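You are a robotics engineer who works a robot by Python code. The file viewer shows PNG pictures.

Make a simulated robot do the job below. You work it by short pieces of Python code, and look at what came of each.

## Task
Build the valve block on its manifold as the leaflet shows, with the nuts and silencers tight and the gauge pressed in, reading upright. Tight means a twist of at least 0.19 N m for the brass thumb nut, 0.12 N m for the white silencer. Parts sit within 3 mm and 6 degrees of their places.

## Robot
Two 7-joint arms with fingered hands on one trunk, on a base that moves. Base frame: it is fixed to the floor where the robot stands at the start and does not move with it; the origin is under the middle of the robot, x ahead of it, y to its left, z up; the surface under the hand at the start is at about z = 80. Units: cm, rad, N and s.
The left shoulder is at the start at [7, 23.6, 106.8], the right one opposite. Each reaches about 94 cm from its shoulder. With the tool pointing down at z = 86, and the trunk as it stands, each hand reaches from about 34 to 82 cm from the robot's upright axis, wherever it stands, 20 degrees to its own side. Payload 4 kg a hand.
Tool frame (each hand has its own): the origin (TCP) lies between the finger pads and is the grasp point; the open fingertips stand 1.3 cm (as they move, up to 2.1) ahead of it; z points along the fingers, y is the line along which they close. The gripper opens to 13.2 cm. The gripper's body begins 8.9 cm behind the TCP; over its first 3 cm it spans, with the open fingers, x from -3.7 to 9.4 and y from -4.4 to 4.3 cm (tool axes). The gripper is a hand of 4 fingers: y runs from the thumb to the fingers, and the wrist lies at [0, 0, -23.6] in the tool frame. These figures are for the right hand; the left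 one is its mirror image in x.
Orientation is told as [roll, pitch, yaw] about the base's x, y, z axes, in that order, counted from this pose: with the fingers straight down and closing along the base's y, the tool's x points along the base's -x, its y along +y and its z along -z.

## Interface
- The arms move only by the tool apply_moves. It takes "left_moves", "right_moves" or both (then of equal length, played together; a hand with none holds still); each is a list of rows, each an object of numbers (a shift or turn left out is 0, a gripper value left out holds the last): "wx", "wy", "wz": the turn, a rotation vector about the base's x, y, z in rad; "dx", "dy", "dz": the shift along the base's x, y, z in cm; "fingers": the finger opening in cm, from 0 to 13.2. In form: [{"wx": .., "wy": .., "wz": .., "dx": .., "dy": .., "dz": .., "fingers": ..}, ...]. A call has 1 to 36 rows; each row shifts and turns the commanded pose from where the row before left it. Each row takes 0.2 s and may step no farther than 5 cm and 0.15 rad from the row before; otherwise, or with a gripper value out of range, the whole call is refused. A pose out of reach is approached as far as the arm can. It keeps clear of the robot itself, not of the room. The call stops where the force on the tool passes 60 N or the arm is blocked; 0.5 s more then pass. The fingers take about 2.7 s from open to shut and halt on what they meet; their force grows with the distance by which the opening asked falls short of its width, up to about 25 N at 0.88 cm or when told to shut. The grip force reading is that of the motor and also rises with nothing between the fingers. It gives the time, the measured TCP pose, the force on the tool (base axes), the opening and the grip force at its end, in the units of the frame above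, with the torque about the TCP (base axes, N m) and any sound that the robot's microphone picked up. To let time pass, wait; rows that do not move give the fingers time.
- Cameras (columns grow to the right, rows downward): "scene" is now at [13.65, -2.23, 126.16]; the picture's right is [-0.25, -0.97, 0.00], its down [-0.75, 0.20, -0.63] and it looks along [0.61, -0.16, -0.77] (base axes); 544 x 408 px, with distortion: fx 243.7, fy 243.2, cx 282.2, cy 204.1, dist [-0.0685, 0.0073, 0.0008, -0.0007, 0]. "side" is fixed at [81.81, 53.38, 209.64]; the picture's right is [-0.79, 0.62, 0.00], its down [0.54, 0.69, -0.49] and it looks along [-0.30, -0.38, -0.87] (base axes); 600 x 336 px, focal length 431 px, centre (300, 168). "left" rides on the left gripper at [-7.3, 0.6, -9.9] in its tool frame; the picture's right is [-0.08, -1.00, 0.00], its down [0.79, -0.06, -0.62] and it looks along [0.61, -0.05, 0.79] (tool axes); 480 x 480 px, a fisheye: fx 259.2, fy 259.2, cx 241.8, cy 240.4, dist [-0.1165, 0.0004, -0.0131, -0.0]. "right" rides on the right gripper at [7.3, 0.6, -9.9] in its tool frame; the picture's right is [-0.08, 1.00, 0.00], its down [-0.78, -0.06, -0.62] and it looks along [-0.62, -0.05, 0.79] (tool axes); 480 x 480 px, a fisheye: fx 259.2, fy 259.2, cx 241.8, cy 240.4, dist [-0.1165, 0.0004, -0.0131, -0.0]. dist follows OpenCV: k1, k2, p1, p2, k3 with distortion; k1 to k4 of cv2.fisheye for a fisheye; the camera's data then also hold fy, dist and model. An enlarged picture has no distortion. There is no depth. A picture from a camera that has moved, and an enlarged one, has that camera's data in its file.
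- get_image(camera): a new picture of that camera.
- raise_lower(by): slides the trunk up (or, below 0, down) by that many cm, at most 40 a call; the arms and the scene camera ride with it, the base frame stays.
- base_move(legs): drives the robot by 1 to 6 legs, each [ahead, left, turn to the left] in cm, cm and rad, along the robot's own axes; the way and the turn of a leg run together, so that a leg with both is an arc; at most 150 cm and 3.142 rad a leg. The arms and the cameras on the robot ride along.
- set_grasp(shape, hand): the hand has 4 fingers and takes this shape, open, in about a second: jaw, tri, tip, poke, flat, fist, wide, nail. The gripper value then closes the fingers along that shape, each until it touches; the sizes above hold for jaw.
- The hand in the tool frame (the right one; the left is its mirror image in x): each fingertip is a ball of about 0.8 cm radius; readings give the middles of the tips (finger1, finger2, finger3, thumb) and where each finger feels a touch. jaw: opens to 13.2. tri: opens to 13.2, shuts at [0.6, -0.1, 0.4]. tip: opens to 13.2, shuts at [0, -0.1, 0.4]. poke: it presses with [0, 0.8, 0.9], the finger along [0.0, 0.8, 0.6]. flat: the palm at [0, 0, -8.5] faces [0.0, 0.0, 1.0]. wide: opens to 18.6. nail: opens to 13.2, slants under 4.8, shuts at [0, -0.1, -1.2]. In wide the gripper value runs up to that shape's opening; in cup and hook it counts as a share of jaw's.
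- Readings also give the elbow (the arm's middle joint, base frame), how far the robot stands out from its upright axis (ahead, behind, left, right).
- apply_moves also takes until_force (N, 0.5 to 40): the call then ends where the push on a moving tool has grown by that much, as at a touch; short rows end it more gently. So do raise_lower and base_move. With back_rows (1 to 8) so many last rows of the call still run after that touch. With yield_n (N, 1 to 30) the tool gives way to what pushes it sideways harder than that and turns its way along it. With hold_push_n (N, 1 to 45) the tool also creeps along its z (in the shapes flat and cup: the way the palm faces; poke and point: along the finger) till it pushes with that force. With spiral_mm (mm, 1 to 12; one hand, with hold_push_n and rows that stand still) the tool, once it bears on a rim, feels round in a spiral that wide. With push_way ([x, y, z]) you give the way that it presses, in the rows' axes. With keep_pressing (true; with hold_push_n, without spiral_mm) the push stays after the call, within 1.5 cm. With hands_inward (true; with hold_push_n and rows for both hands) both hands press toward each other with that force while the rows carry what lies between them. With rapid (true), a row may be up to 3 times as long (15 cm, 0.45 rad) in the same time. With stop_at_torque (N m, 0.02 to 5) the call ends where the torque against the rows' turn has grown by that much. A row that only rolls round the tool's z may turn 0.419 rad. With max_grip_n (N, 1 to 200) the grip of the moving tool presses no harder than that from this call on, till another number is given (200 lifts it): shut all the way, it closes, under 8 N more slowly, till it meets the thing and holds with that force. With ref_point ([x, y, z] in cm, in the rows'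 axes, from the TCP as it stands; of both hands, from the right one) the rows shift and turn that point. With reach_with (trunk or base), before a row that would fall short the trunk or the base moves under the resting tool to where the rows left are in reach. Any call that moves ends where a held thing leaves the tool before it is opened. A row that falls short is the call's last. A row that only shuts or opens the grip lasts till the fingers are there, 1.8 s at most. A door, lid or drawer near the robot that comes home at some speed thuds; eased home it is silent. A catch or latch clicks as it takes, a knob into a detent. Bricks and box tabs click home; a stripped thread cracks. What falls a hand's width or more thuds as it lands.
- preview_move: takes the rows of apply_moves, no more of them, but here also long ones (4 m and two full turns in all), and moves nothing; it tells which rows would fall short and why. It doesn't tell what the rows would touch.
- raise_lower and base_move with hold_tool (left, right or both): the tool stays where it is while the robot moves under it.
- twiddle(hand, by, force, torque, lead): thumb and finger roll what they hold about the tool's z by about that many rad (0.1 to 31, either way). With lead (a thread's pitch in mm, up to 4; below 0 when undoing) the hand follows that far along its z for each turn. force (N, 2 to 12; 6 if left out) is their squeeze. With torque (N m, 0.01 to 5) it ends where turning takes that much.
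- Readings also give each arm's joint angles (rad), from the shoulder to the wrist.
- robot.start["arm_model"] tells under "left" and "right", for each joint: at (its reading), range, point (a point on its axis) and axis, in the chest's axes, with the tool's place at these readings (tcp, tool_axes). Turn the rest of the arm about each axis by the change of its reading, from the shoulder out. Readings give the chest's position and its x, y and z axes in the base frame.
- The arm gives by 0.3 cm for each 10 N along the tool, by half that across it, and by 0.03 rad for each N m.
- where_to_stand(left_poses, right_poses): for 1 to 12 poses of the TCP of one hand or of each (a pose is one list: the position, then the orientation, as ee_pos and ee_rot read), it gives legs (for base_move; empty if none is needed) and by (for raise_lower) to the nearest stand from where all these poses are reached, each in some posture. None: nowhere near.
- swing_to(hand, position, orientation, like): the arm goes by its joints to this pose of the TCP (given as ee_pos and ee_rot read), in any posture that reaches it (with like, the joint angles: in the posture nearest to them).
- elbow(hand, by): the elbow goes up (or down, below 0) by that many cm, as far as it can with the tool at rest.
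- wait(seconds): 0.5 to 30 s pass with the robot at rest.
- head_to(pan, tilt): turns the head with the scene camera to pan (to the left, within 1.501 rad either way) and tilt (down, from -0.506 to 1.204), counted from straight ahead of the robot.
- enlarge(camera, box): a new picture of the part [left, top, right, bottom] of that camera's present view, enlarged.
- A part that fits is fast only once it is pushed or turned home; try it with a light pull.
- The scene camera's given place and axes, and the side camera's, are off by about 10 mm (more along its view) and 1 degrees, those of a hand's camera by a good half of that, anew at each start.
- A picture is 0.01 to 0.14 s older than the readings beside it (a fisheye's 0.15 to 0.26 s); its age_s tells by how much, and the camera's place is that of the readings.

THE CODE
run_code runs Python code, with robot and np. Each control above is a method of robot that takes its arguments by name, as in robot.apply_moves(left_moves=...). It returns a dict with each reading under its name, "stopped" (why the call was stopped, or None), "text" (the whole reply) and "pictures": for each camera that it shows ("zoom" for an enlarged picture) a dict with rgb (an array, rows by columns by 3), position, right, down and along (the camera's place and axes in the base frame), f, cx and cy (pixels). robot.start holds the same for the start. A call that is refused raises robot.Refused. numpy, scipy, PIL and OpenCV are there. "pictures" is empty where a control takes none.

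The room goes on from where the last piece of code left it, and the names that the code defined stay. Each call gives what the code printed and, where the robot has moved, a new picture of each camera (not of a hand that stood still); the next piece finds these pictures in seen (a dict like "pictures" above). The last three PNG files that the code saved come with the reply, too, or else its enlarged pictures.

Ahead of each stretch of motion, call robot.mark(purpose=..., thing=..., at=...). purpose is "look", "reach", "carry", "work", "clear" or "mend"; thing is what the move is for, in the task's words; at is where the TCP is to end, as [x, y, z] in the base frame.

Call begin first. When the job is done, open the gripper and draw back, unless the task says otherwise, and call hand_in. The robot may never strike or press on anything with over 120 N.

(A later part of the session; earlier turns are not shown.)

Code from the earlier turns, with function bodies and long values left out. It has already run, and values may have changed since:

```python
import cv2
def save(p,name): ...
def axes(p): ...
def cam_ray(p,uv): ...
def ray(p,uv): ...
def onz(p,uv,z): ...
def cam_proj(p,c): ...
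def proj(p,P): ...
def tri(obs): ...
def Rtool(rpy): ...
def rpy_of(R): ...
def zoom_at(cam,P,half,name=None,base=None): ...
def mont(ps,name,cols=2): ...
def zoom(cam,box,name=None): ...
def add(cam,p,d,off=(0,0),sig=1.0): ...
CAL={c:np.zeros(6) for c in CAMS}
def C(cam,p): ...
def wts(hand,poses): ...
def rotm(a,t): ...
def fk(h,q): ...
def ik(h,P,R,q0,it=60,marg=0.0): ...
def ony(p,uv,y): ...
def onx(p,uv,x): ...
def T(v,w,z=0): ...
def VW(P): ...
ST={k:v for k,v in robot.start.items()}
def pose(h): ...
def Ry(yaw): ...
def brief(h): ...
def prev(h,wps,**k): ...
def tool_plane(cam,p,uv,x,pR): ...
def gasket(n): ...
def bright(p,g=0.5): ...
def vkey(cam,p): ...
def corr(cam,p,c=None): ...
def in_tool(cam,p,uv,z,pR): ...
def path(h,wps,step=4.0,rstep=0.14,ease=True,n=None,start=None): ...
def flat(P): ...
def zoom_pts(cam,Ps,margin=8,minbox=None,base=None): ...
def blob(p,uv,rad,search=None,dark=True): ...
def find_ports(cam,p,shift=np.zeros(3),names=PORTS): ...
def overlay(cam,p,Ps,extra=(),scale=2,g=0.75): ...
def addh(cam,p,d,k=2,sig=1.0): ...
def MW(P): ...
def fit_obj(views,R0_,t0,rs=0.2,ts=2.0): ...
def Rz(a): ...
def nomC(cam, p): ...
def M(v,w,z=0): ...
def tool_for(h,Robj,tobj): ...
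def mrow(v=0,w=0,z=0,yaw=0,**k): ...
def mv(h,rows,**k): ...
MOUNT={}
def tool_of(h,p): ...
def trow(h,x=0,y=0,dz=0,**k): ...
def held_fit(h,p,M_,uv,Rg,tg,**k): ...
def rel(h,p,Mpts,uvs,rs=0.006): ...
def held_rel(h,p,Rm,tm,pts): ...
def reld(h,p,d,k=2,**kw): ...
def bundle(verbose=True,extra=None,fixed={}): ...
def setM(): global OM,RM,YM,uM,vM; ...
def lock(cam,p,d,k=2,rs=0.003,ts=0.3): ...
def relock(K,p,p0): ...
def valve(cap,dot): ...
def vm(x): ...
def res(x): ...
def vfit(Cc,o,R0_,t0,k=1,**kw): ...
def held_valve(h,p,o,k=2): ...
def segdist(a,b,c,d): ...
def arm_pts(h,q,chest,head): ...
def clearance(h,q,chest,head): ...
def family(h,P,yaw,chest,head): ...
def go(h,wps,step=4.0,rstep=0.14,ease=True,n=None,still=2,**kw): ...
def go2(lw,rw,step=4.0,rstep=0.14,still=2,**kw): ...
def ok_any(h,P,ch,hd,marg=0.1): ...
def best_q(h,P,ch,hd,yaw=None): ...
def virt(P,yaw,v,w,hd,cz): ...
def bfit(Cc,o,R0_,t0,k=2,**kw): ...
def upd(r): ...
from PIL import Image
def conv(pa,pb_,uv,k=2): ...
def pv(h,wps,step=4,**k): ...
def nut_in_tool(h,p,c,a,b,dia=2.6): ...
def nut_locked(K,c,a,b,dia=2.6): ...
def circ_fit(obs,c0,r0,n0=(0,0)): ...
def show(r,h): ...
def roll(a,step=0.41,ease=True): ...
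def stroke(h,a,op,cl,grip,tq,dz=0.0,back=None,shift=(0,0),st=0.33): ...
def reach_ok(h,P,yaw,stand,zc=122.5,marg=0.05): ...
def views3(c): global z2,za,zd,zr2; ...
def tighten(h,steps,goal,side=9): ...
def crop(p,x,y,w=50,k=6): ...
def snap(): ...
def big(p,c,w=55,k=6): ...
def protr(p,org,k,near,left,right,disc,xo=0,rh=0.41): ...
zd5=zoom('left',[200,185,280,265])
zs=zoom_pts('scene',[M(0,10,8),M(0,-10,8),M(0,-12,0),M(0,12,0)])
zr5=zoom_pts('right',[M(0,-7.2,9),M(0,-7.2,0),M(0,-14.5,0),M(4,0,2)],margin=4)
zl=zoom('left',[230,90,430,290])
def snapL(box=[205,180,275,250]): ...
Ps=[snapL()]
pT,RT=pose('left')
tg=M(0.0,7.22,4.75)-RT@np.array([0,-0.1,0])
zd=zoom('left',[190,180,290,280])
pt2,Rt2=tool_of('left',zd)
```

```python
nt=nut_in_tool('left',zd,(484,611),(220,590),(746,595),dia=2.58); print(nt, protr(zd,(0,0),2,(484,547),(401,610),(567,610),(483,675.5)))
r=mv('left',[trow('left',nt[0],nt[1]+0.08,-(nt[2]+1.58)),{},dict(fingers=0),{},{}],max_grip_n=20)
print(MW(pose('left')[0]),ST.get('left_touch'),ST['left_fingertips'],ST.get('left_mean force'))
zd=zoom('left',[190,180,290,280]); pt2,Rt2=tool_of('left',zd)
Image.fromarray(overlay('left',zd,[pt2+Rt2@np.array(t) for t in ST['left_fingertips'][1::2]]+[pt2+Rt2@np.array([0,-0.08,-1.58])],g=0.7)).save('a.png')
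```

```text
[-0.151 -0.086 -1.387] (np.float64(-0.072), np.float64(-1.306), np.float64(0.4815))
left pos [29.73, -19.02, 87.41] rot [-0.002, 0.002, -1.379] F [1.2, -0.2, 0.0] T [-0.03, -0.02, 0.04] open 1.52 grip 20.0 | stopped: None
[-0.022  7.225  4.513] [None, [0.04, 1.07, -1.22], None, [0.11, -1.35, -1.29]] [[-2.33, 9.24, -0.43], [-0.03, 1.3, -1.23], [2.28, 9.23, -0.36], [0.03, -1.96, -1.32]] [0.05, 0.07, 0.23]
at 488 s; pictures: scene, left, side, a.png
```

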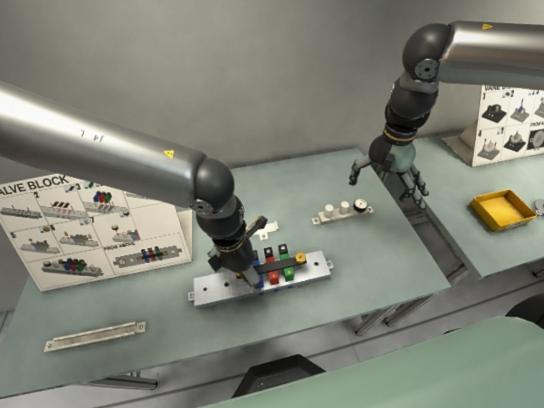

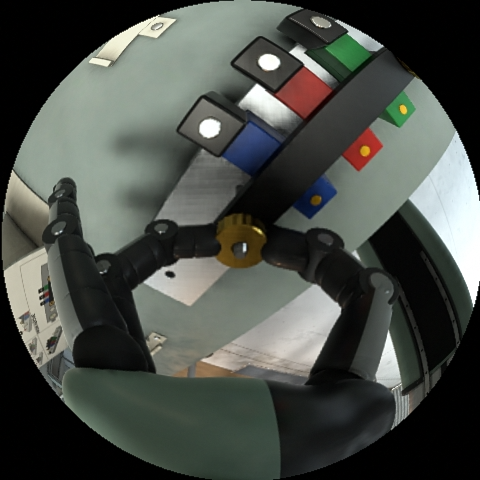

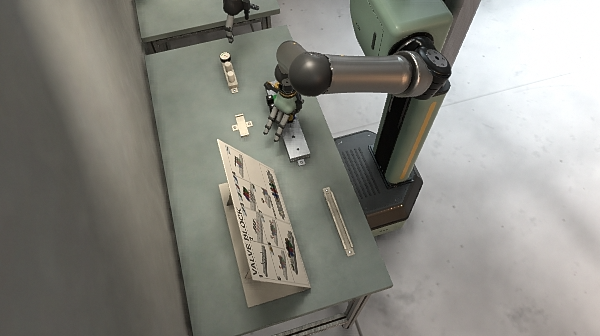

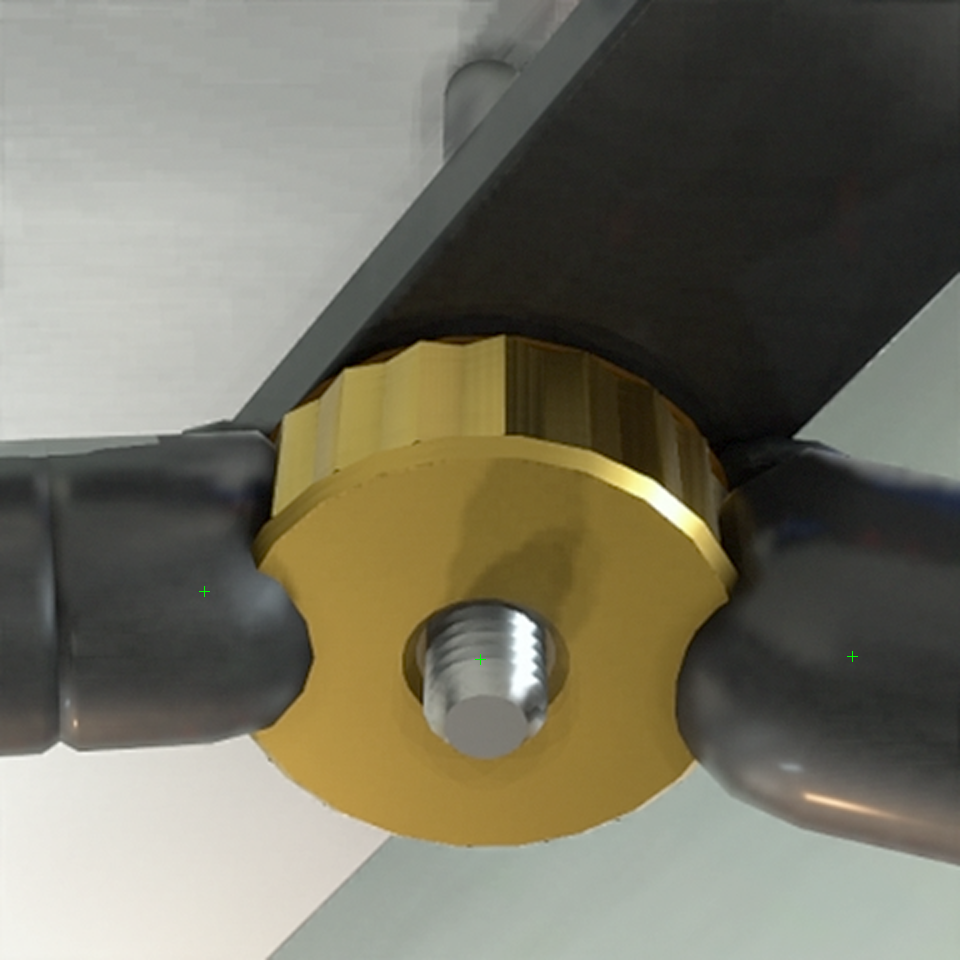

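```python
box=[205,195,275,265]
Ps=[snapL(box)]
for i in range(3):
    r=tighten('left',[0.1],0.245); Ps.append(snapL(box))
    if np.linalg.norm(ST['left_wrist_force'][:2])>6 or ST['left_ft_torque'][2]>0.245: break
Image.fromarray(np.hstack([np.ascontiguousarray(bright(a,0.7)) for a in Ps])).save('a.png')
```

```text
yaw -1.477 Tz 0.2 F [-0.7 -0.9 -0.5] pos [-0.01  7.23  4.54] grip 19.8 open 1.47 [None, [-0.05, 1.13, -1.19], None, [0.05, -1.34, -1.24]] [] None
yaw -1.572 Tz 0.37 F [-1.7 -1.1  0.1] pos [0.04 7.21 4.66] grip 19.4 open 1.47 [None, [-0.1, 1.25, -1.29], None, [0.2, -1.44, -1.24]] [] None
at 489 s; pictures: scene, left, side, a.png
```

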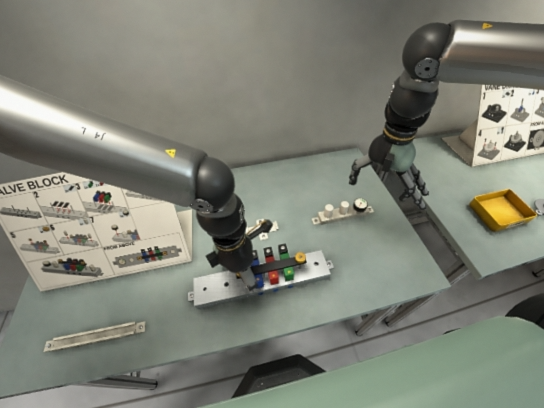

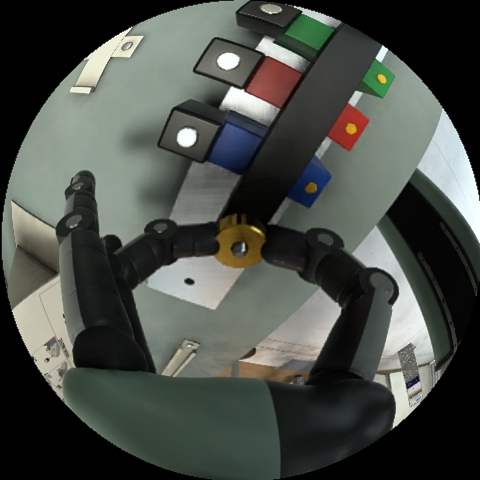

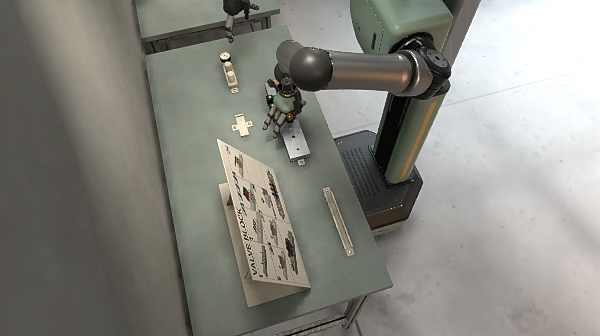

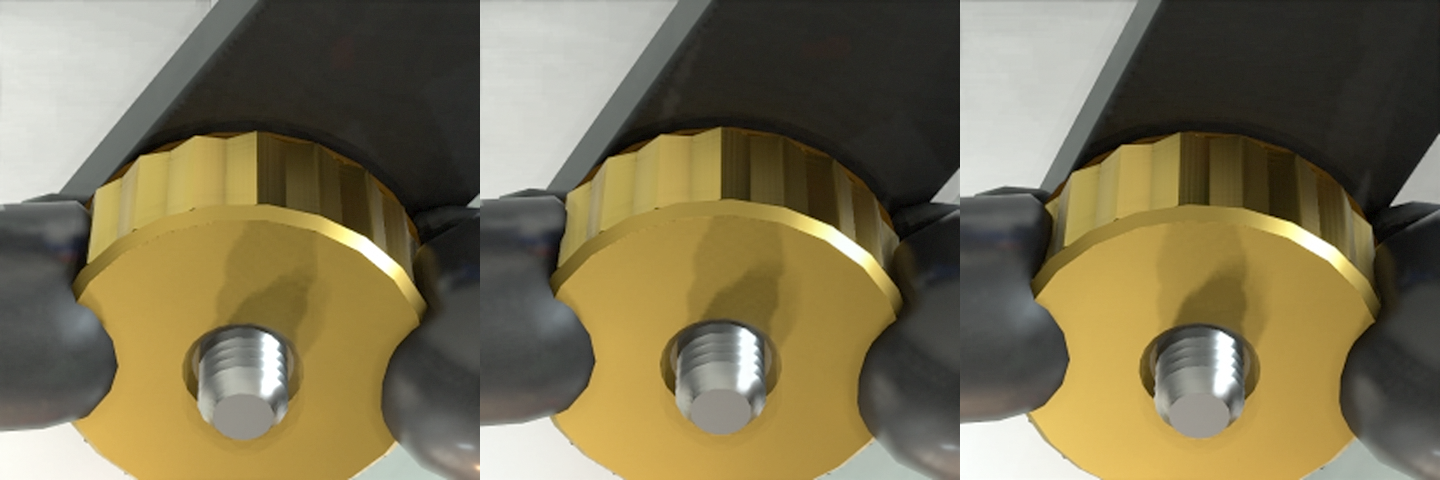

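```python
robot.mark(purpose='clear',thing='second brass thumb nut',at=[float(x) for x in T(36,24.5,93)])
r=mv('left',[dict(fingers=3.4),dict(dz=1.0),dict(dz=1.5)]); print([l for l in r['text'].split('\n') if not l.startswith(('left_','right_'))])
pL,_=pose('left'); pRr,_=pose('right')
lw=[(pL+np.array([0,0,2.0]),np.array([0,0,0.15]),None),(T(36,24.5,93),np.array([0,0,2.3]),None)]
tgR=M(0,-7.2,7.3)
rw=[(tgR+np.array([0,0,2.5])+T(1,-2),Ry(3.45),3.4),(tgR,Ry(3.6),None)]
robot.mark(purpose='reach',thing='right brass thumb nut',at=[float(x) for x in M(0,-7.2,4.8)])
n=max(len(path('left',lw,3,0.14)),len(path('right',rw,3,0.14)))
t_=robot.preview_move(left_moves=path('left',lw,3,0.14,n=n),right_moves=path('right',rw,3,0.14,n=n))['text']; print(n,t_[:400])
if 'every row' in t_:
    r=go2(lw,rw,step=3,rstep=0.14,still=3)
    print(MW(pose('right')[0]),ST['right_fingertips'],ST['right_joint angles'])
    zd=zoom('right',[180,150,300,270]); pt2,Rt2=tool_of('right',zd)
    Image.fromarray(overlay('right',zd,[pt2+Rt2@np.array(t) for t in ST['right_fingertips'][1::2]]+[M(0,-7.2,6.15)],g=0.7)).save('a.png')
```

```text
left pos [29.86, -19.08, 89.87] rot [-0.008, 0.005, -1.582] F [-0.7, 0.1, -0.1] T [0.0, -0.05, 0.01] open 3.49 grip 0.0 | stopped: None
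['t: 491.5', "left joints allow a turn about the tool's z of: [0.524, -5.585]", 'trunk travel left (down, up): [-70.4, 23.6]', 'robot x, y, heading: [-7.56, -7.32, -0.368]', 'stands out: [54.8, 28.8, 33.8, 59.1]', 'chest position: [-7.1, -7.49, 122.4]', 'chest axes: [[0.9324, -0.3613, -0.0035], [0.3613, 0.9324, 0.0013], [0.0028, -0.0025, 1.0]]', 'head pan, tilt: [-0.258, 0.881]']
20 every row is in reach
left fingertips at the last pose, as now bent (base frame): [[36.1, 18.0, 94.1], [40.4, 11.4, 94.2], [33.0, 14.6, 94.3], [44.4, 8.0, 94.3]]
right fingertips at the last pose, as now bent (base frame): [[31.0, -40.8, 91.3], [27.0, -37.9, 89.6], [26.9, -42.8, 91.3], [21.7, -27.1, 89.7]]
left pos [42.19, 9.64, 93.2] rot [-0.002, 0.004, 0.865] F [0.3, -0.6, 0.3] T [0.03, -0.04, 0.01] open 3.49 grip 0.2 | stopped: None
right pos [24.36, -32.55, 90.15] rot [-0.002, -0.003, -2.683] F [1.1, 0.7, -0.7] T [0.02, 0.03, -0.02] open 3.46 grip 0.1 | stopped: None
[-0.114 -7.332  7.253] [[2.28, 10.05, -1.14], [0.06, 2.53, -1.14], [-2.35, 10.26, -1.19], [-0.04, -2.66, -1.16]] [2.028, 0.475, -2.133, 2.267, -1.059, 0.103, -2.265]
at 497 s; pictures: scene, right, left, side, a.png
```

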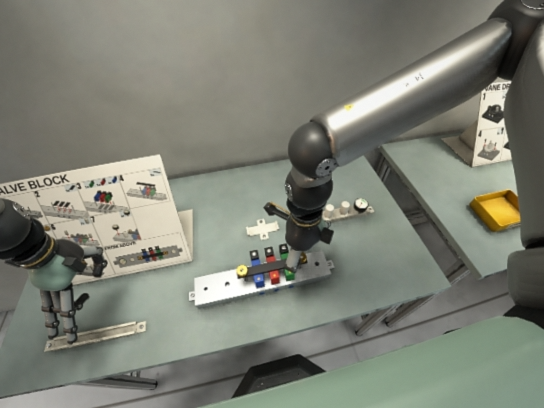

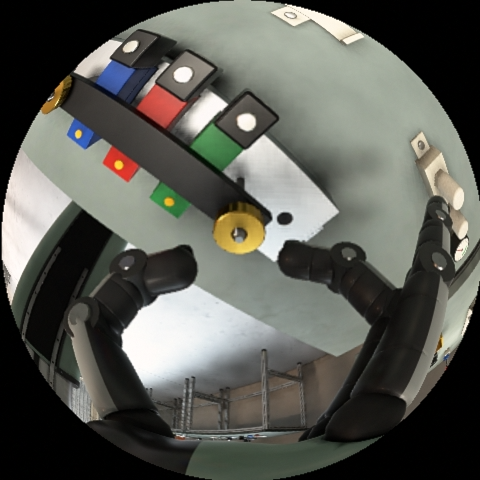

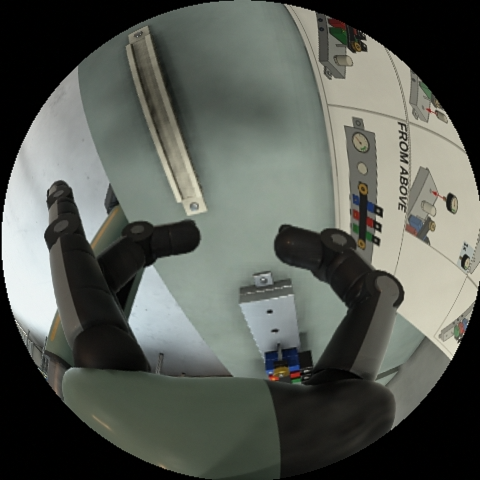

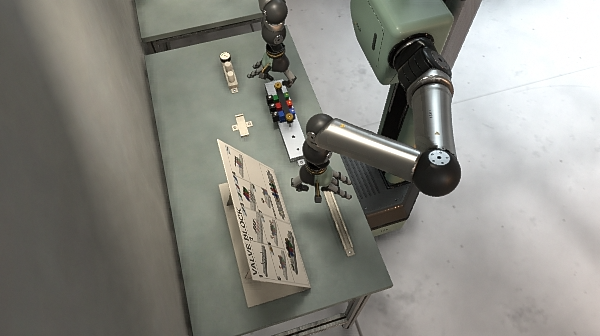

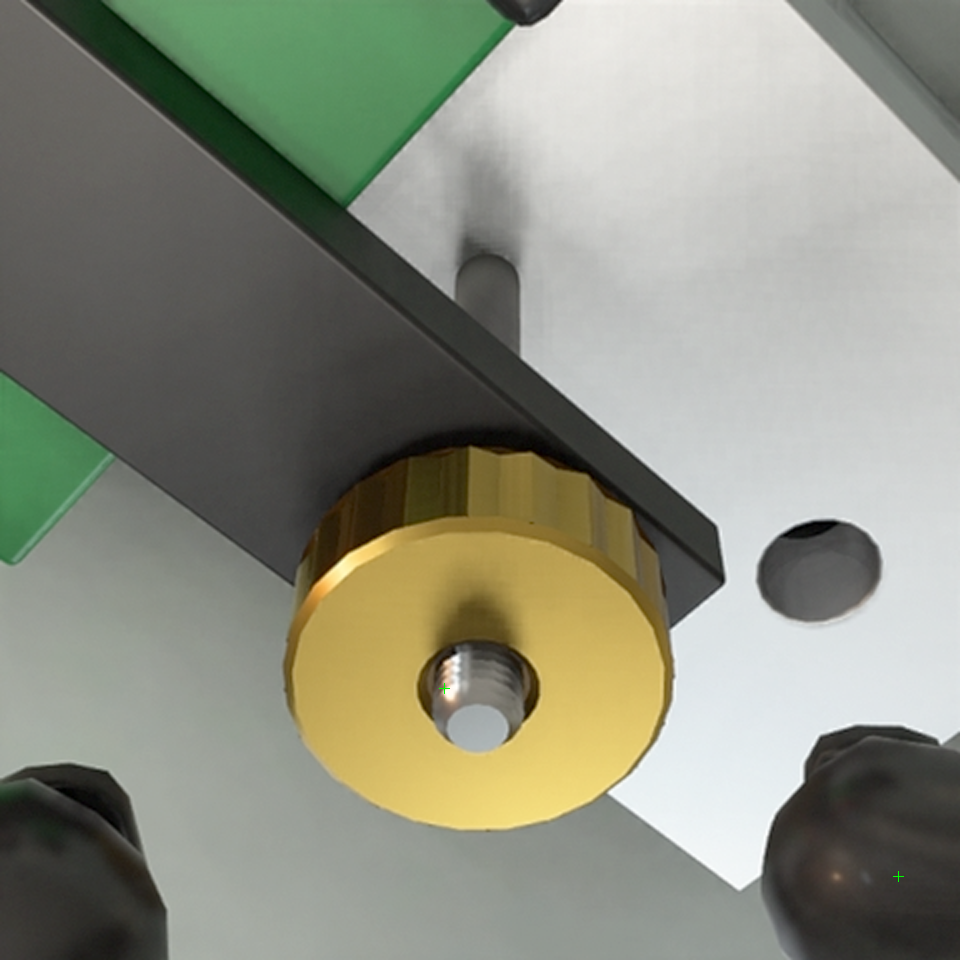

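```python
import inspect
print(pose('right'))
```

```text
(array([ 24.36, -32.55,  90.15]), array([[ 0.897,  0.443, -0.004],
       [ 0.443, -0.897,  0.   ],
       [-0.003, -0.002, -1.   ]]))
at 497 s; pictures: none, as the robot has not moved
```

```python
zd=zoom('right',[180,150,300,270])
print(nut_in_tool('right',zd,(478,688),(283,672),(674,680),dia=2.58))
pr=robot.get_image(camera='right')['pictures']['right']
pt,Rt=tool_of('right',pr)
print(pt, ST.get('right_fingertips'), [k for k in ST.keys()])
im=overlay('right',zd,[])
from PIL import Image
Image.fromarray(im).save('a.png')
Image.fromarray(overlay('right',pr,[])).save('b.png')
```

```text
[-0.059  0.131  1.039]
[ 24.573 -32.536  90.053] [[2.28, 10.05, -1.14], [0.06, 2.53, -1.14], [-2.35, 10.26, -1.19], [-0.04, -2.66, -1.16]] ['stopped', 'text', 't', 'left_ee_pos', 'left_ee_rot', 'left_wrist_force', 'left_ft_torque', 'left_opening', 'left_gripper_force', 'left_shape', 'left_fingertips', 'left_joint angles', 'left_elbow', 'right_ee_pos', 'right_ee_rot', 'right_wrist_force', 'right_ft_torque', 'right_opening', 'right_gripper_force', 'right_shape', 'right_fingertips', 'right_joint angles', 'right_elbow', 'trunk travel left (down, up)', 'robot x, y, heading', 'stands out', 'chest position', 'chest axes', 'head pan, tilt', 'pictures', 'arm_model', "left joints allow a turn about the tool's z of", "right joints allow a turn about the tool's z of", 'stopped in row 5 (right hand)', 'stopped in row 6 (right hand)', 'stopped in row 3 (right hand)', 'stopped in row 7 (left hand)', 'stopped in row 6 (left hand)', 'stopped in row 7 (right hand)', 'stopped in row 8 (left hand)', 'stopped in row 4 (left hand)', 'stopped in row 9 (left hand)', 'fingers rolled', 'strokes', 'stopped in row 3 (left hand)', 'stopped in row 10 (left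 hand)', 'stopped in row 17 (left hand)', 'stopped in row 12 (left hand)', 'left_mean force', 'right_mean force']
at 497 s; pictures: a.png, b.png
```

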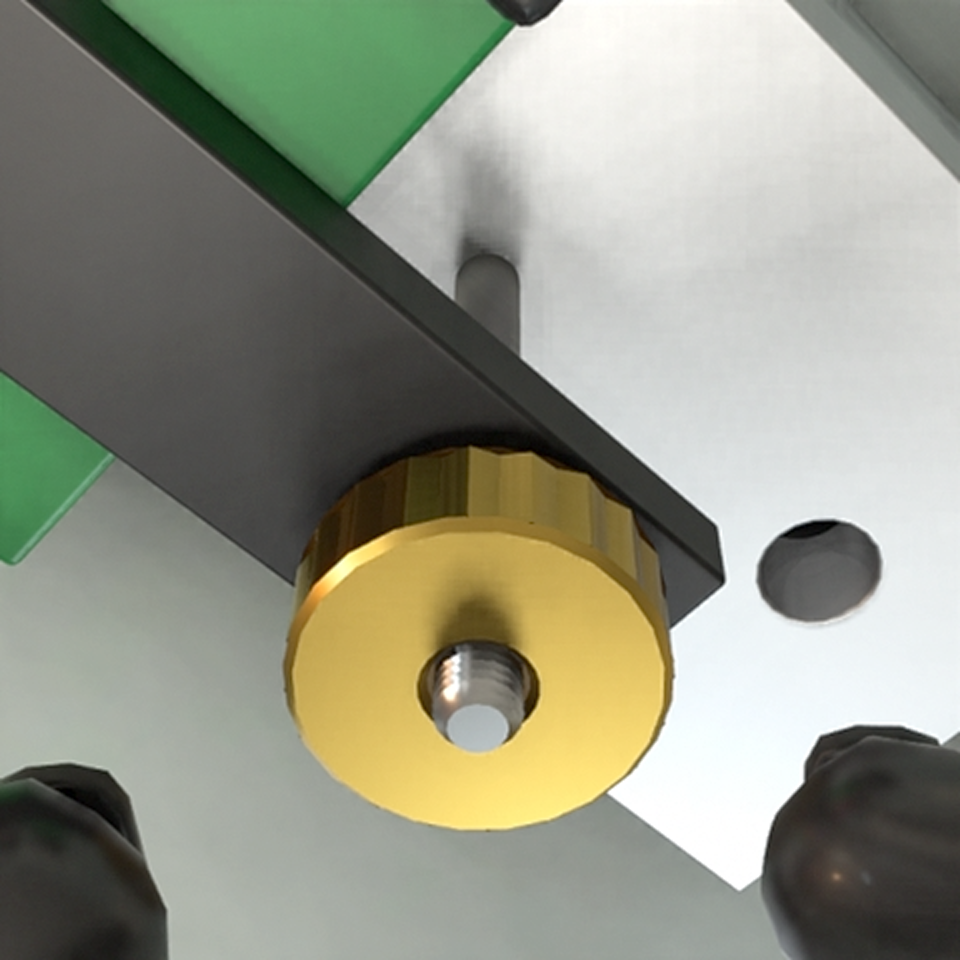

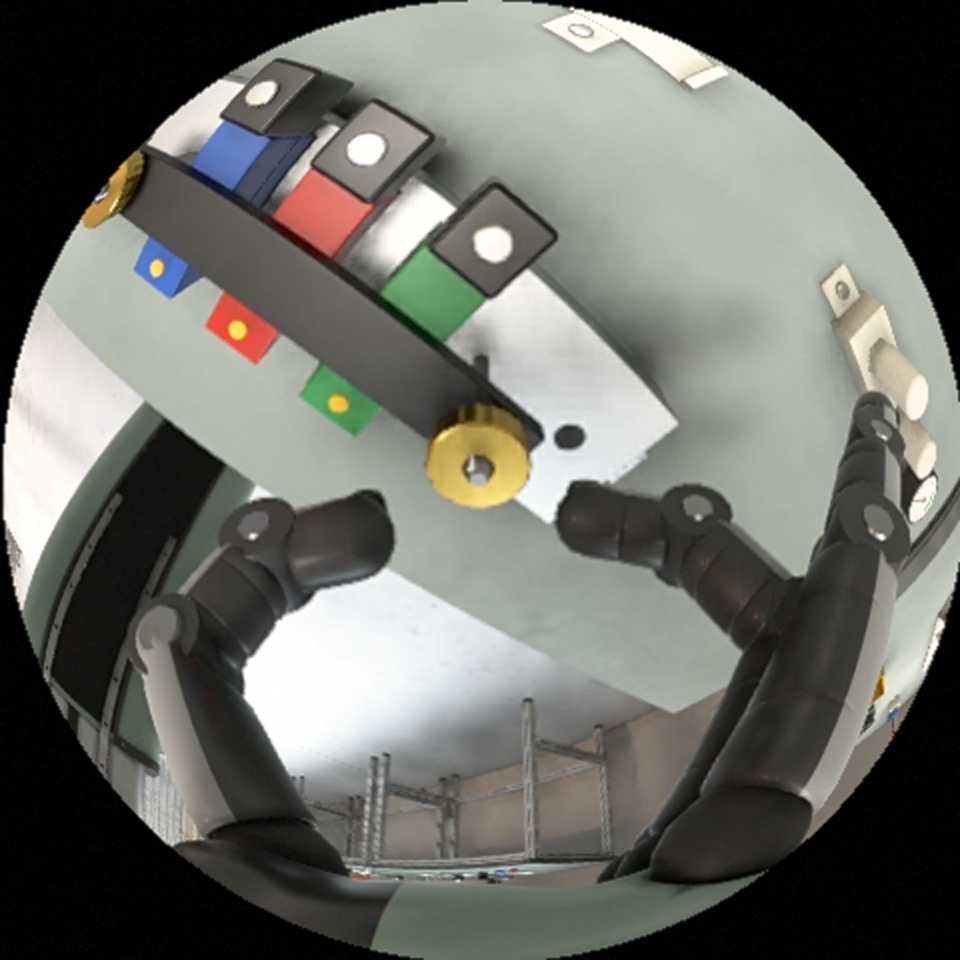

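```python
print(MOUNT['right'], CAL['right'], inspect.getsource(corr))
print({k:v for k,v in pr.items() if k!='rgb'})
zf=zoom('right',[160,190,320,350])
pt,Rt=tool_of('right',zf)
Cc=C('right',zf)
im=overlay('right',zf,[],g=0.5)
for tip in ST['right_fingertips']:
    P=pt+Rt@np.array(tip); d=P-Cc['position']; d/=np.linalg.norm(d)
    a=np.cross(d,[0,0,1]); a/=np.linalg.norm(a); b=np.cross(d,a)
    pts=[P+0.8*(np.cos(t)*a+np.sin(t)*b) for t in np.linspace(0,2*np.pi,40)]
    uv=proj(Cc,np.array(pts))*2
    if np.abs(uv).max()<3000: cv2.polylines(im,[uv.astype(np.int32)],True,(0,255,0),1)
Image.fromarray(im).save('a.png')
```

```text
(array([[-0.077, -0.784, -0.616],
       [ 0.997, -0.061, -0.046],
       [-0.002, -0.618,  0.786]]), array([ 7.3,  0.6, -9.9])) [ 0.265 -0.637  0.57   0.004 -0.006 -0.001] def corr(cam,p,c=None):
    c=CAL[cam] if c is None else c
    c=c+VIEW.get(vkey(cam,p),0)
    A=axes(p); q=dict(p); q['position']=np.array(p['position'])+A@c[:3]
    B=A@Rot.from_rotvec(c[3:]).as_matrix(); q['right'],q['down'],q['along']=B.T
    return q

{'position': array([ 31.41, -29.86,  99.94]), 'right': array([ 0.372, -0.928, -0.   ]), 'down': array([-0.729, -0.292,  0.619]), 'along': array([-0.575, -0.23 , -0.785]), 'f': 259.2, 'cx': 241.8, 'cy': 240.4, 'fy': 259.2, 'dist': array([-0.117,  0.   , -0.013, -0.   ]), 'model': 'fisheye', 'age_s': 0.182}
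at 497 s; pictures: a.png
```

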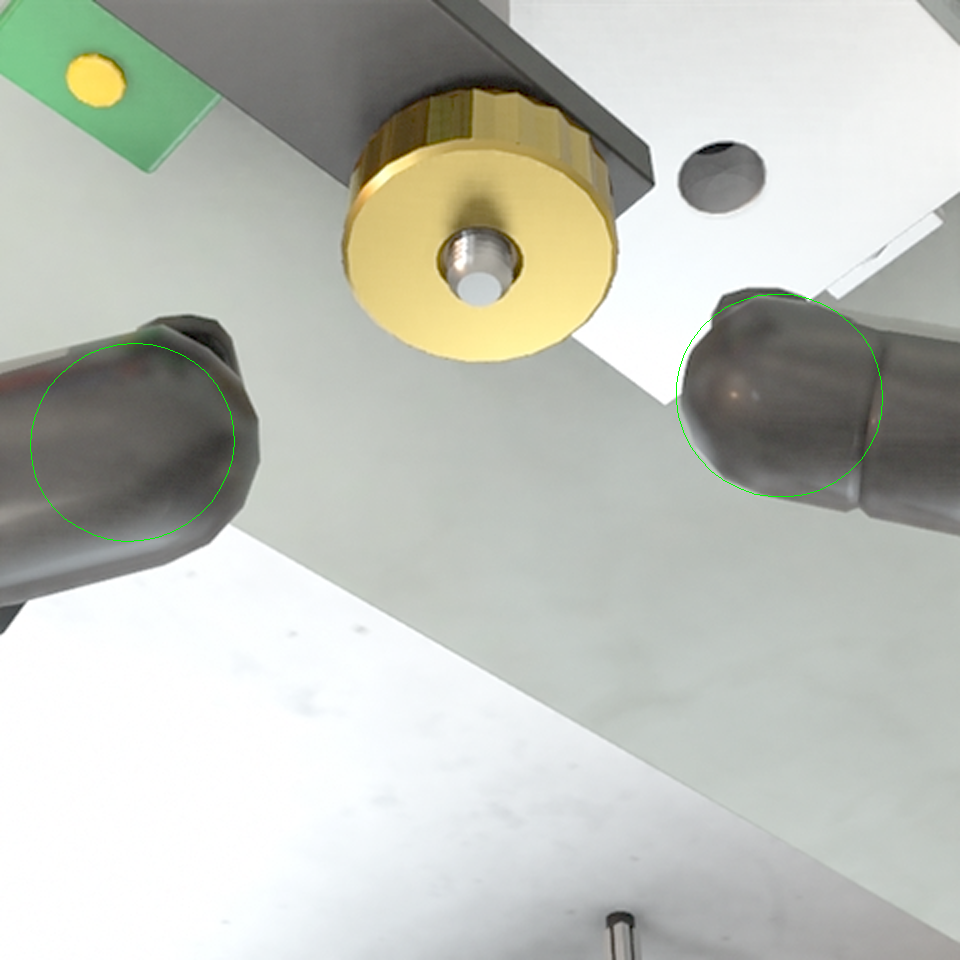

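```python
robot.mark(purpose='reach',thing='right brass thumb nut',at=[float(a) for a in M(0,-7.2,4.85)])
rows=[trow('right',-0.04,0.08,-1.0),trow('right',-0.02,0.05,-1.0),dict(dz=-0.38),{},{}]
r=mv('right',rows,until_force=3)
print(MW(pose('right')[0]))
zd=zoom('right',[180,190,300,310])
im=overlay('right',zd,[],g=0.7)
pt,Rt=tool_of('right',zd)
im=overlay('right',zd,[pt+Rt@np.array([0,-0.03,z]) for z in (-1.35,-1.8)],g=0.7)
Image.fromarray(im).save('a.png')
```

```text
right pos [24.36, -32.71, 87.72] rot [-0.002, -0.003, -2.683] F [0.4, 0.1, -0.2] T [0.01, -0.03, 0.0] open 3.46 grip 0.0 | stopped: None
[-0.056 -7.481  4.823]
at 499 s; pictures: scene, right, side, a.png
```

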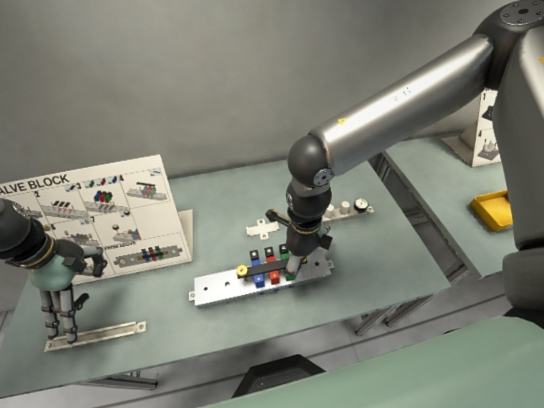

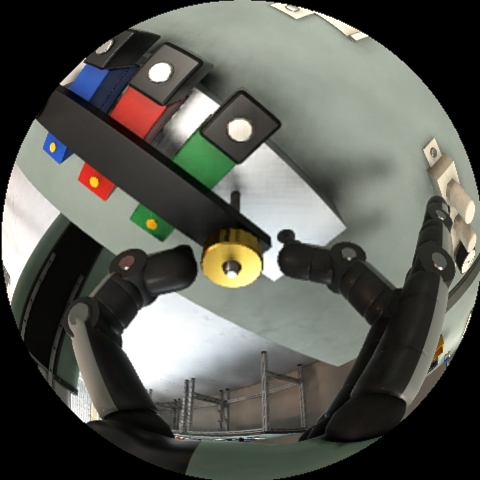

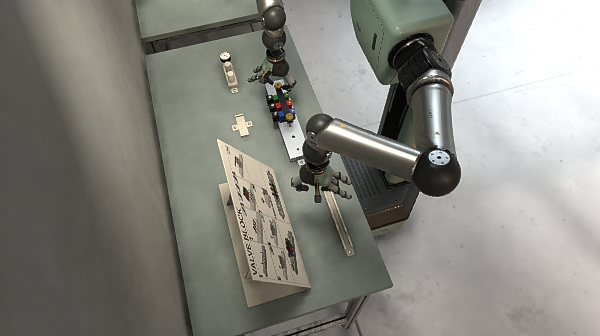

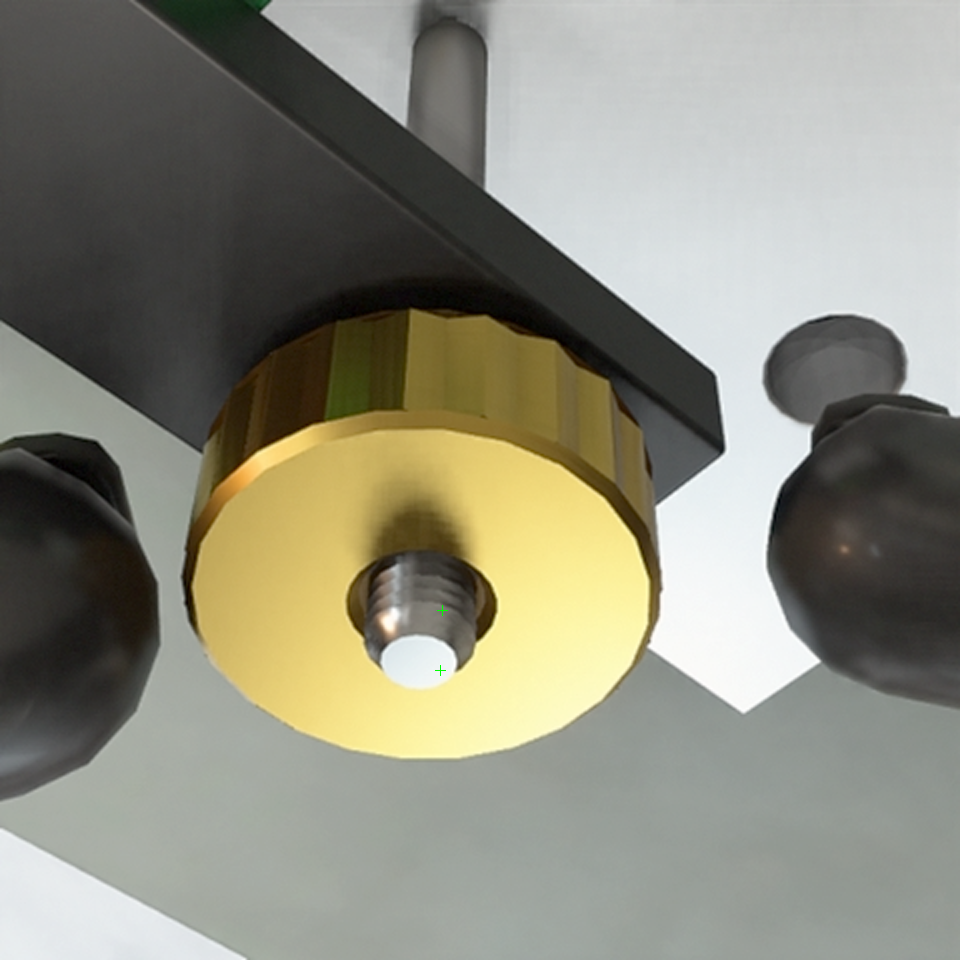

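```python
robot.mark(purpose='work',thing='right brass thumb nut',at=[float(a) for a in M(0,-7.2,4.8)])
r=mv('right',[trow('right',0.02,-0.16,0),dict(fingers=1.7),{}],max_grip_n=8)
print(r.get('right_touch'), r['right_fingertips'])
zd=zoom('right',[180,190,300,310]); pt,Rt=tool_of('right',zd)
Image.fromarray(overlay('right',zd,[pt+Rt@np.array([0,-0.03,z]) for z in (-1.35,-1.8)],g=0.7)).save('a.png')
if np.linalg.norm(r['right_wrist_force'])<3:
    r=mv('right',roll(-2.85,0.33),stop_at_torque=0.08)
    print(r.get('right_touch'),MW(pose('right')[0]))
    zd=zoom('right',[180,190,300,310]); pt,Rt=tool_of('right',zd)
    Image.fromarray(overlay('right',zd,[pt+Rt@np.array([0,-0.03,z]) for z in (-1.35,-1.8)],g=0.7)).save('b.png')
```

```text
right pos [24.33, -32.6, 87.7] rot [-0.001, -0.003, -2.683] F [1.0, -1.0, -0.4] T [0.03, -0.02, 0.04] open 2.0 grip 7.5 | stopped: None
[None, [-0.06, 1.21, -1.08], None, [0.14, -1.29, -1.3]] [[2.28, 8.8, -0.04], [0.05, 1.72, -1.1], [-2.31, 9.16, -0.33], [0.05, -2.05, -1.28]]
right pos [24.26, -32.57, 87.73] rot [0.004, 0.005, 0.747] F [-2.2, 1.4, 1.1] T [0.01, 0.01, 0.1] open 1.94 grip 6.5 | stopped: None
[None, [-0.09, 1.22, -1.09], None, [0.12, -1.3, -1.28]] [-0.2   -7.387  4.833]
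at 503 s; pictures: scene, right, side, a.png, b.png
```

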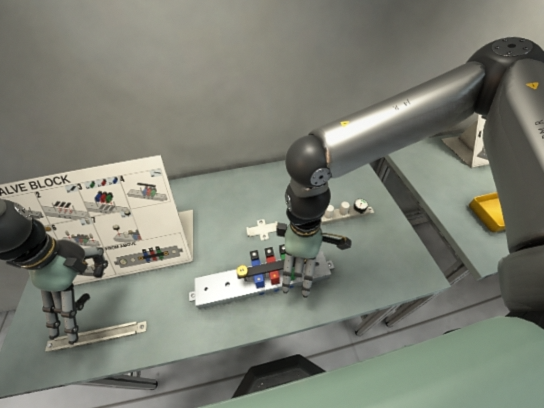

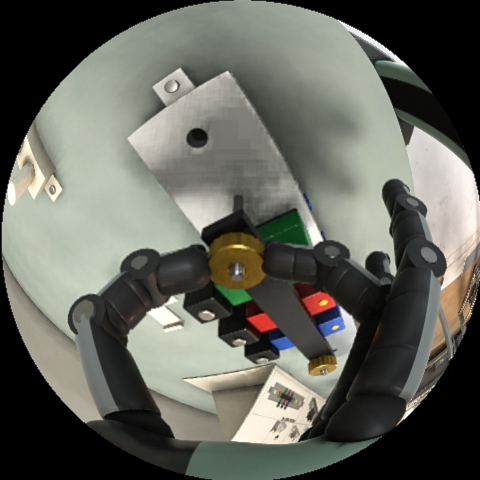

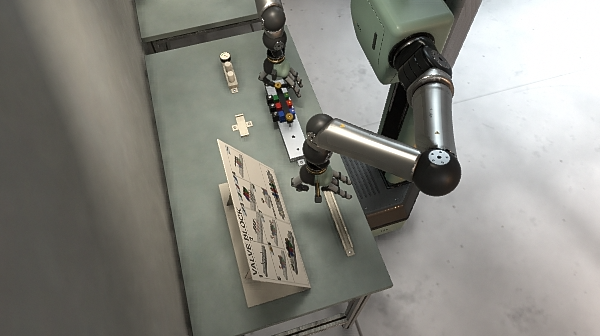

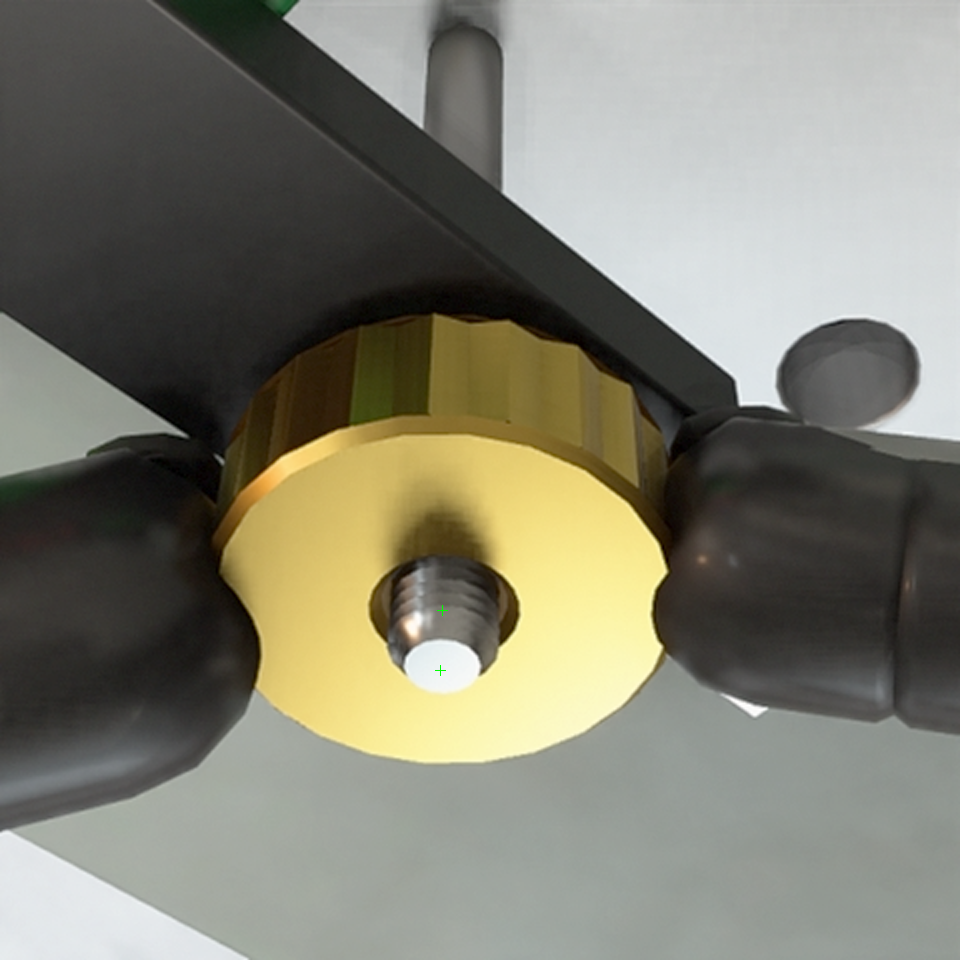

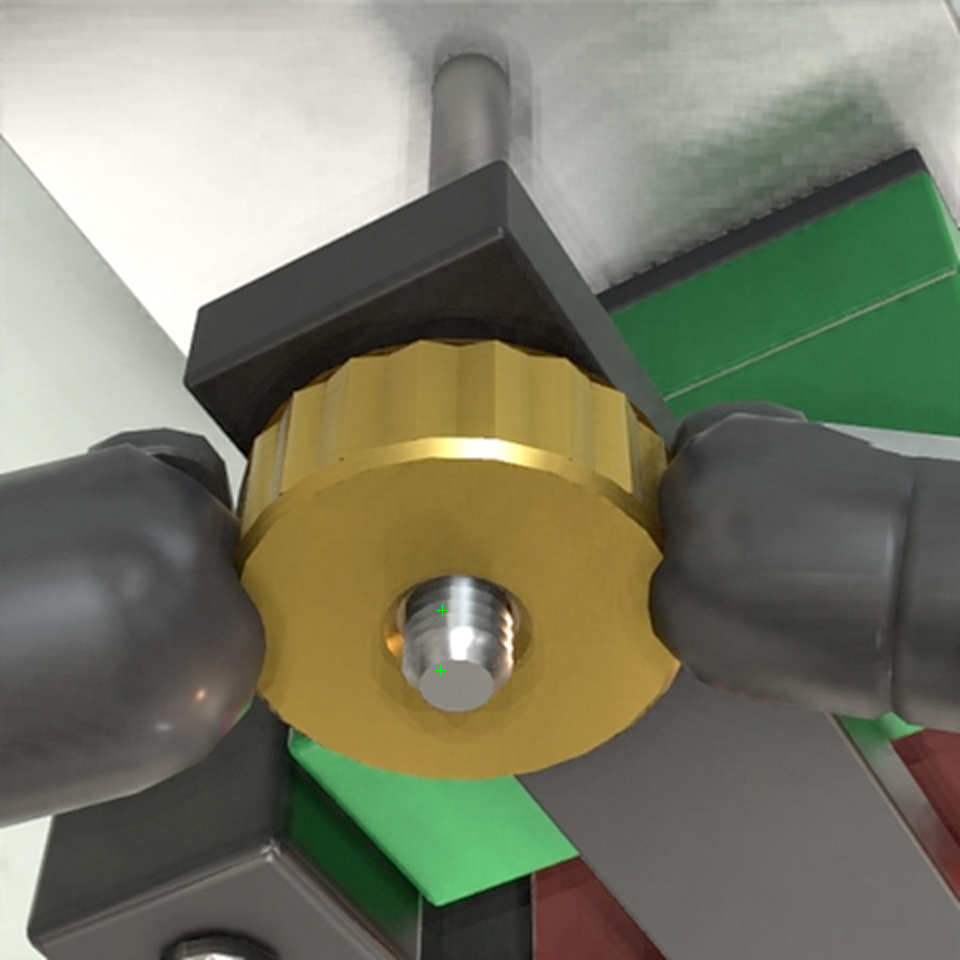

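```python
ze=zoom('right',[198,230,278,310]); Image.fromarray(overlay('right',ze,[],g=0.7)).save('a.png')
r=upd(robot.wait(seconds=0.5)); print(r['text'])
```

```text
t: 503.8
left_ee_pos: [42.16, 9.65, 93.22]
left_ee_rot: [-0.002, 0.004, 0.865]
left_wrist_force: [-0.3, 0.1, 0.4]
left_mean force: [0.06, -0.16, 0.39]
left_ft_torque: [0.01, -0.04, 0.02]
left_opening: 3.49
left_gripper_force: 0.0
left_shape: nail
left_fingertips: [[-2.27, 10.18, -1.03], [0.01, 2.48, -1.09], [2.24, 10.28, -1.24], [-0.01, -2.73, -1.15]]
left_joint angles: [2.194, 1.161, -2.244, 2.238, -1.347, 0.126, -0.895]
left_elbow: [31.53, 35.91, 130.23]
right_ee_pos: [24.26, -32.56, 87.76]
right_ee_rot: [0.004, 0.005, 0.748]
right_wrist_force: [-2.1, 1.3, 0.0]
right_mean force: [-2.72, 1.05, 0.42]
right_ft_torque: [0.0, -0.02, 0.08]
right_opening: 1.92
right_gripper_force: 6.3
right_shape: nail
right_fingertips: [[2.36, 7.65, 0.31], [0.05, 1.72, -1.1], [-2.23, 7.82, 0.38], [0.05, -2.05, -1.28]]
right_touch: [-, [-0.11, 1.25, -1.11], -, [0.13, -1.27, -1.31]]
right_joint angles: [1.831, 0.522, -1.998, 2.232, -1.204, 0.005, 0.546]
right_elbow: [13.97, -56.59, 129.49]
trunk travel left (down, up): [-70.4, 23.6]
robot x, y, heading: [-7.55, -7.32, -0.368]
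stands out: [47.9, 28.8, 62.4, 45.8]
chest position: [-7.23, -7.35, 122.54]
chest axes: [[0.9325, -0.3613, -0.0027], [0.3613, 0.9325, -0.0009], [0.0028, -0.0002, 1.0]]
head pan, tilt: [-0.258, 0.881]
at 504 s; pictures: scene, side, a.png
```

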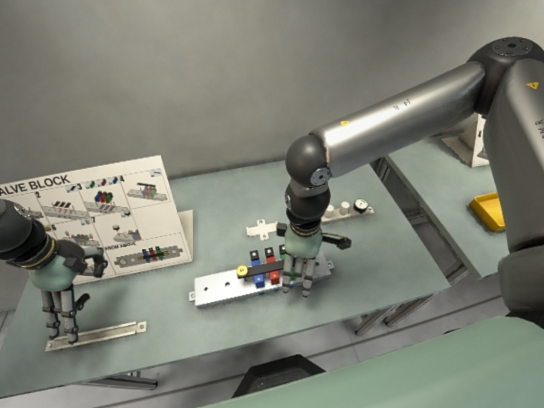

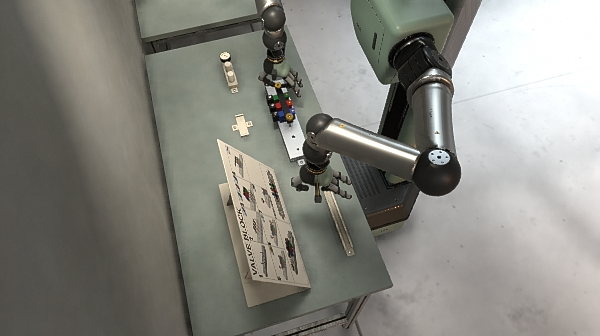

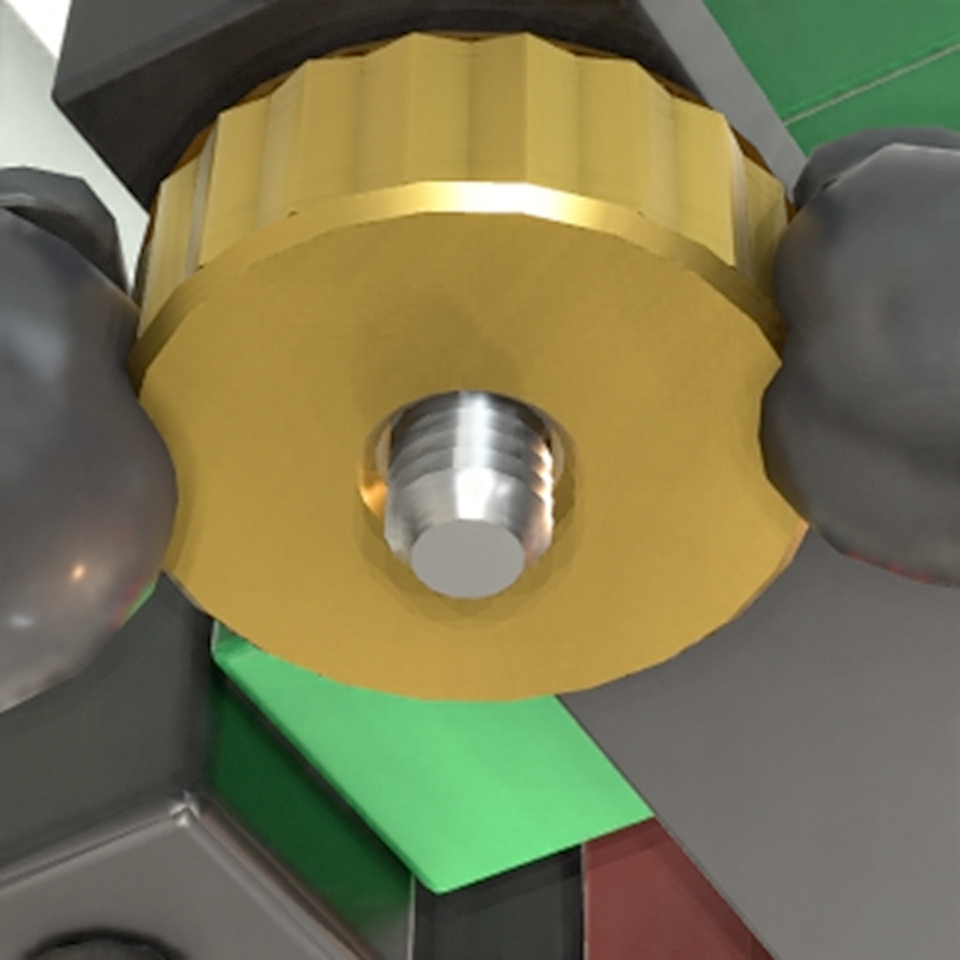

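```python
def protr2(h,p,near,left,right,disc,rh=0.41):
    Cc=C(h,p); pt,Rt=tool_of(h,p); sg=1 if h=='left' else -1
    def rr(u):
        o_,d_=ray(Cc,np.array(u)/2); d_=Rt.T@d_; return Rt.T@(o_-pt),d_/np.linalg.norm(d_)
    o_,dl=rr(left); _,dr=rr(right); _,dn=rr(near); _,dc=rr(disc)
    w=abs(dl[1]/dl[2]-dr[1]/dr[2]); H=2*rh/w
    cx=o_[0]+H*dn[0]/dn[2]+sg*rh
    Hs=(cx-o_[0])*dc[2]/dc[0]
    return round(cx,3),round(o_[1]+H*(dl[1]/dl[2]+dr[1]/dr[2])/2,3),round(o_[2]+H,3),round(H-Hs,4)
print(protr2('right',ze,(468,390),(358,478),(577,478),(467,558)))
print(protr2('right',zd,(444,556),(370,608),(520,610),(442,666)))
print(protr2('right',zd,(459,575),(385,630),(534,630),(457,686)))
```

```text
(np.float64(-0.405), np.float64(0.001), np.float64(-1.076), np.float64(0.4488))
(np.float64(-0.045), np.float64(-0.019), np.float64(-1.311), np.float64(0.4155))
(np.float64(-0.159), np.float64(0.049), np.float64(-1.343), np.float64(0.4249))
at 504 s; pictures: none, as the robot has not moved
```

```python
rows=[dict(fingers=3.3),trow('right',-0.06,0.03,0,wz=0.2),dict(wz=0.4),dict(wz=0.35),{},{}]
r=mv('right',rows)
print(MW(pose('right')[0]))
zd=zoom('right',[180,200,300,320]); pt,Rt=tool_of('right',zd)
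Image.fromarray(overlay('right',zd,[pt+Rt@np.array([0,0.0,z]) for z in (-1.35,-1.8)],g=0.7)).save('a.png')
```

```text
right pos [24.39, -32.51, 87.8] rot [0.002, 0.006, 1.702] F [-0.1, 0.0, -0.9] T [0.01, 0.0, 0.01] open 3.4 grip 0.1 | stopped: None
[-0.1   -7.284  4.903]
at 506 s; pictures: scene, right, side, a.png
```

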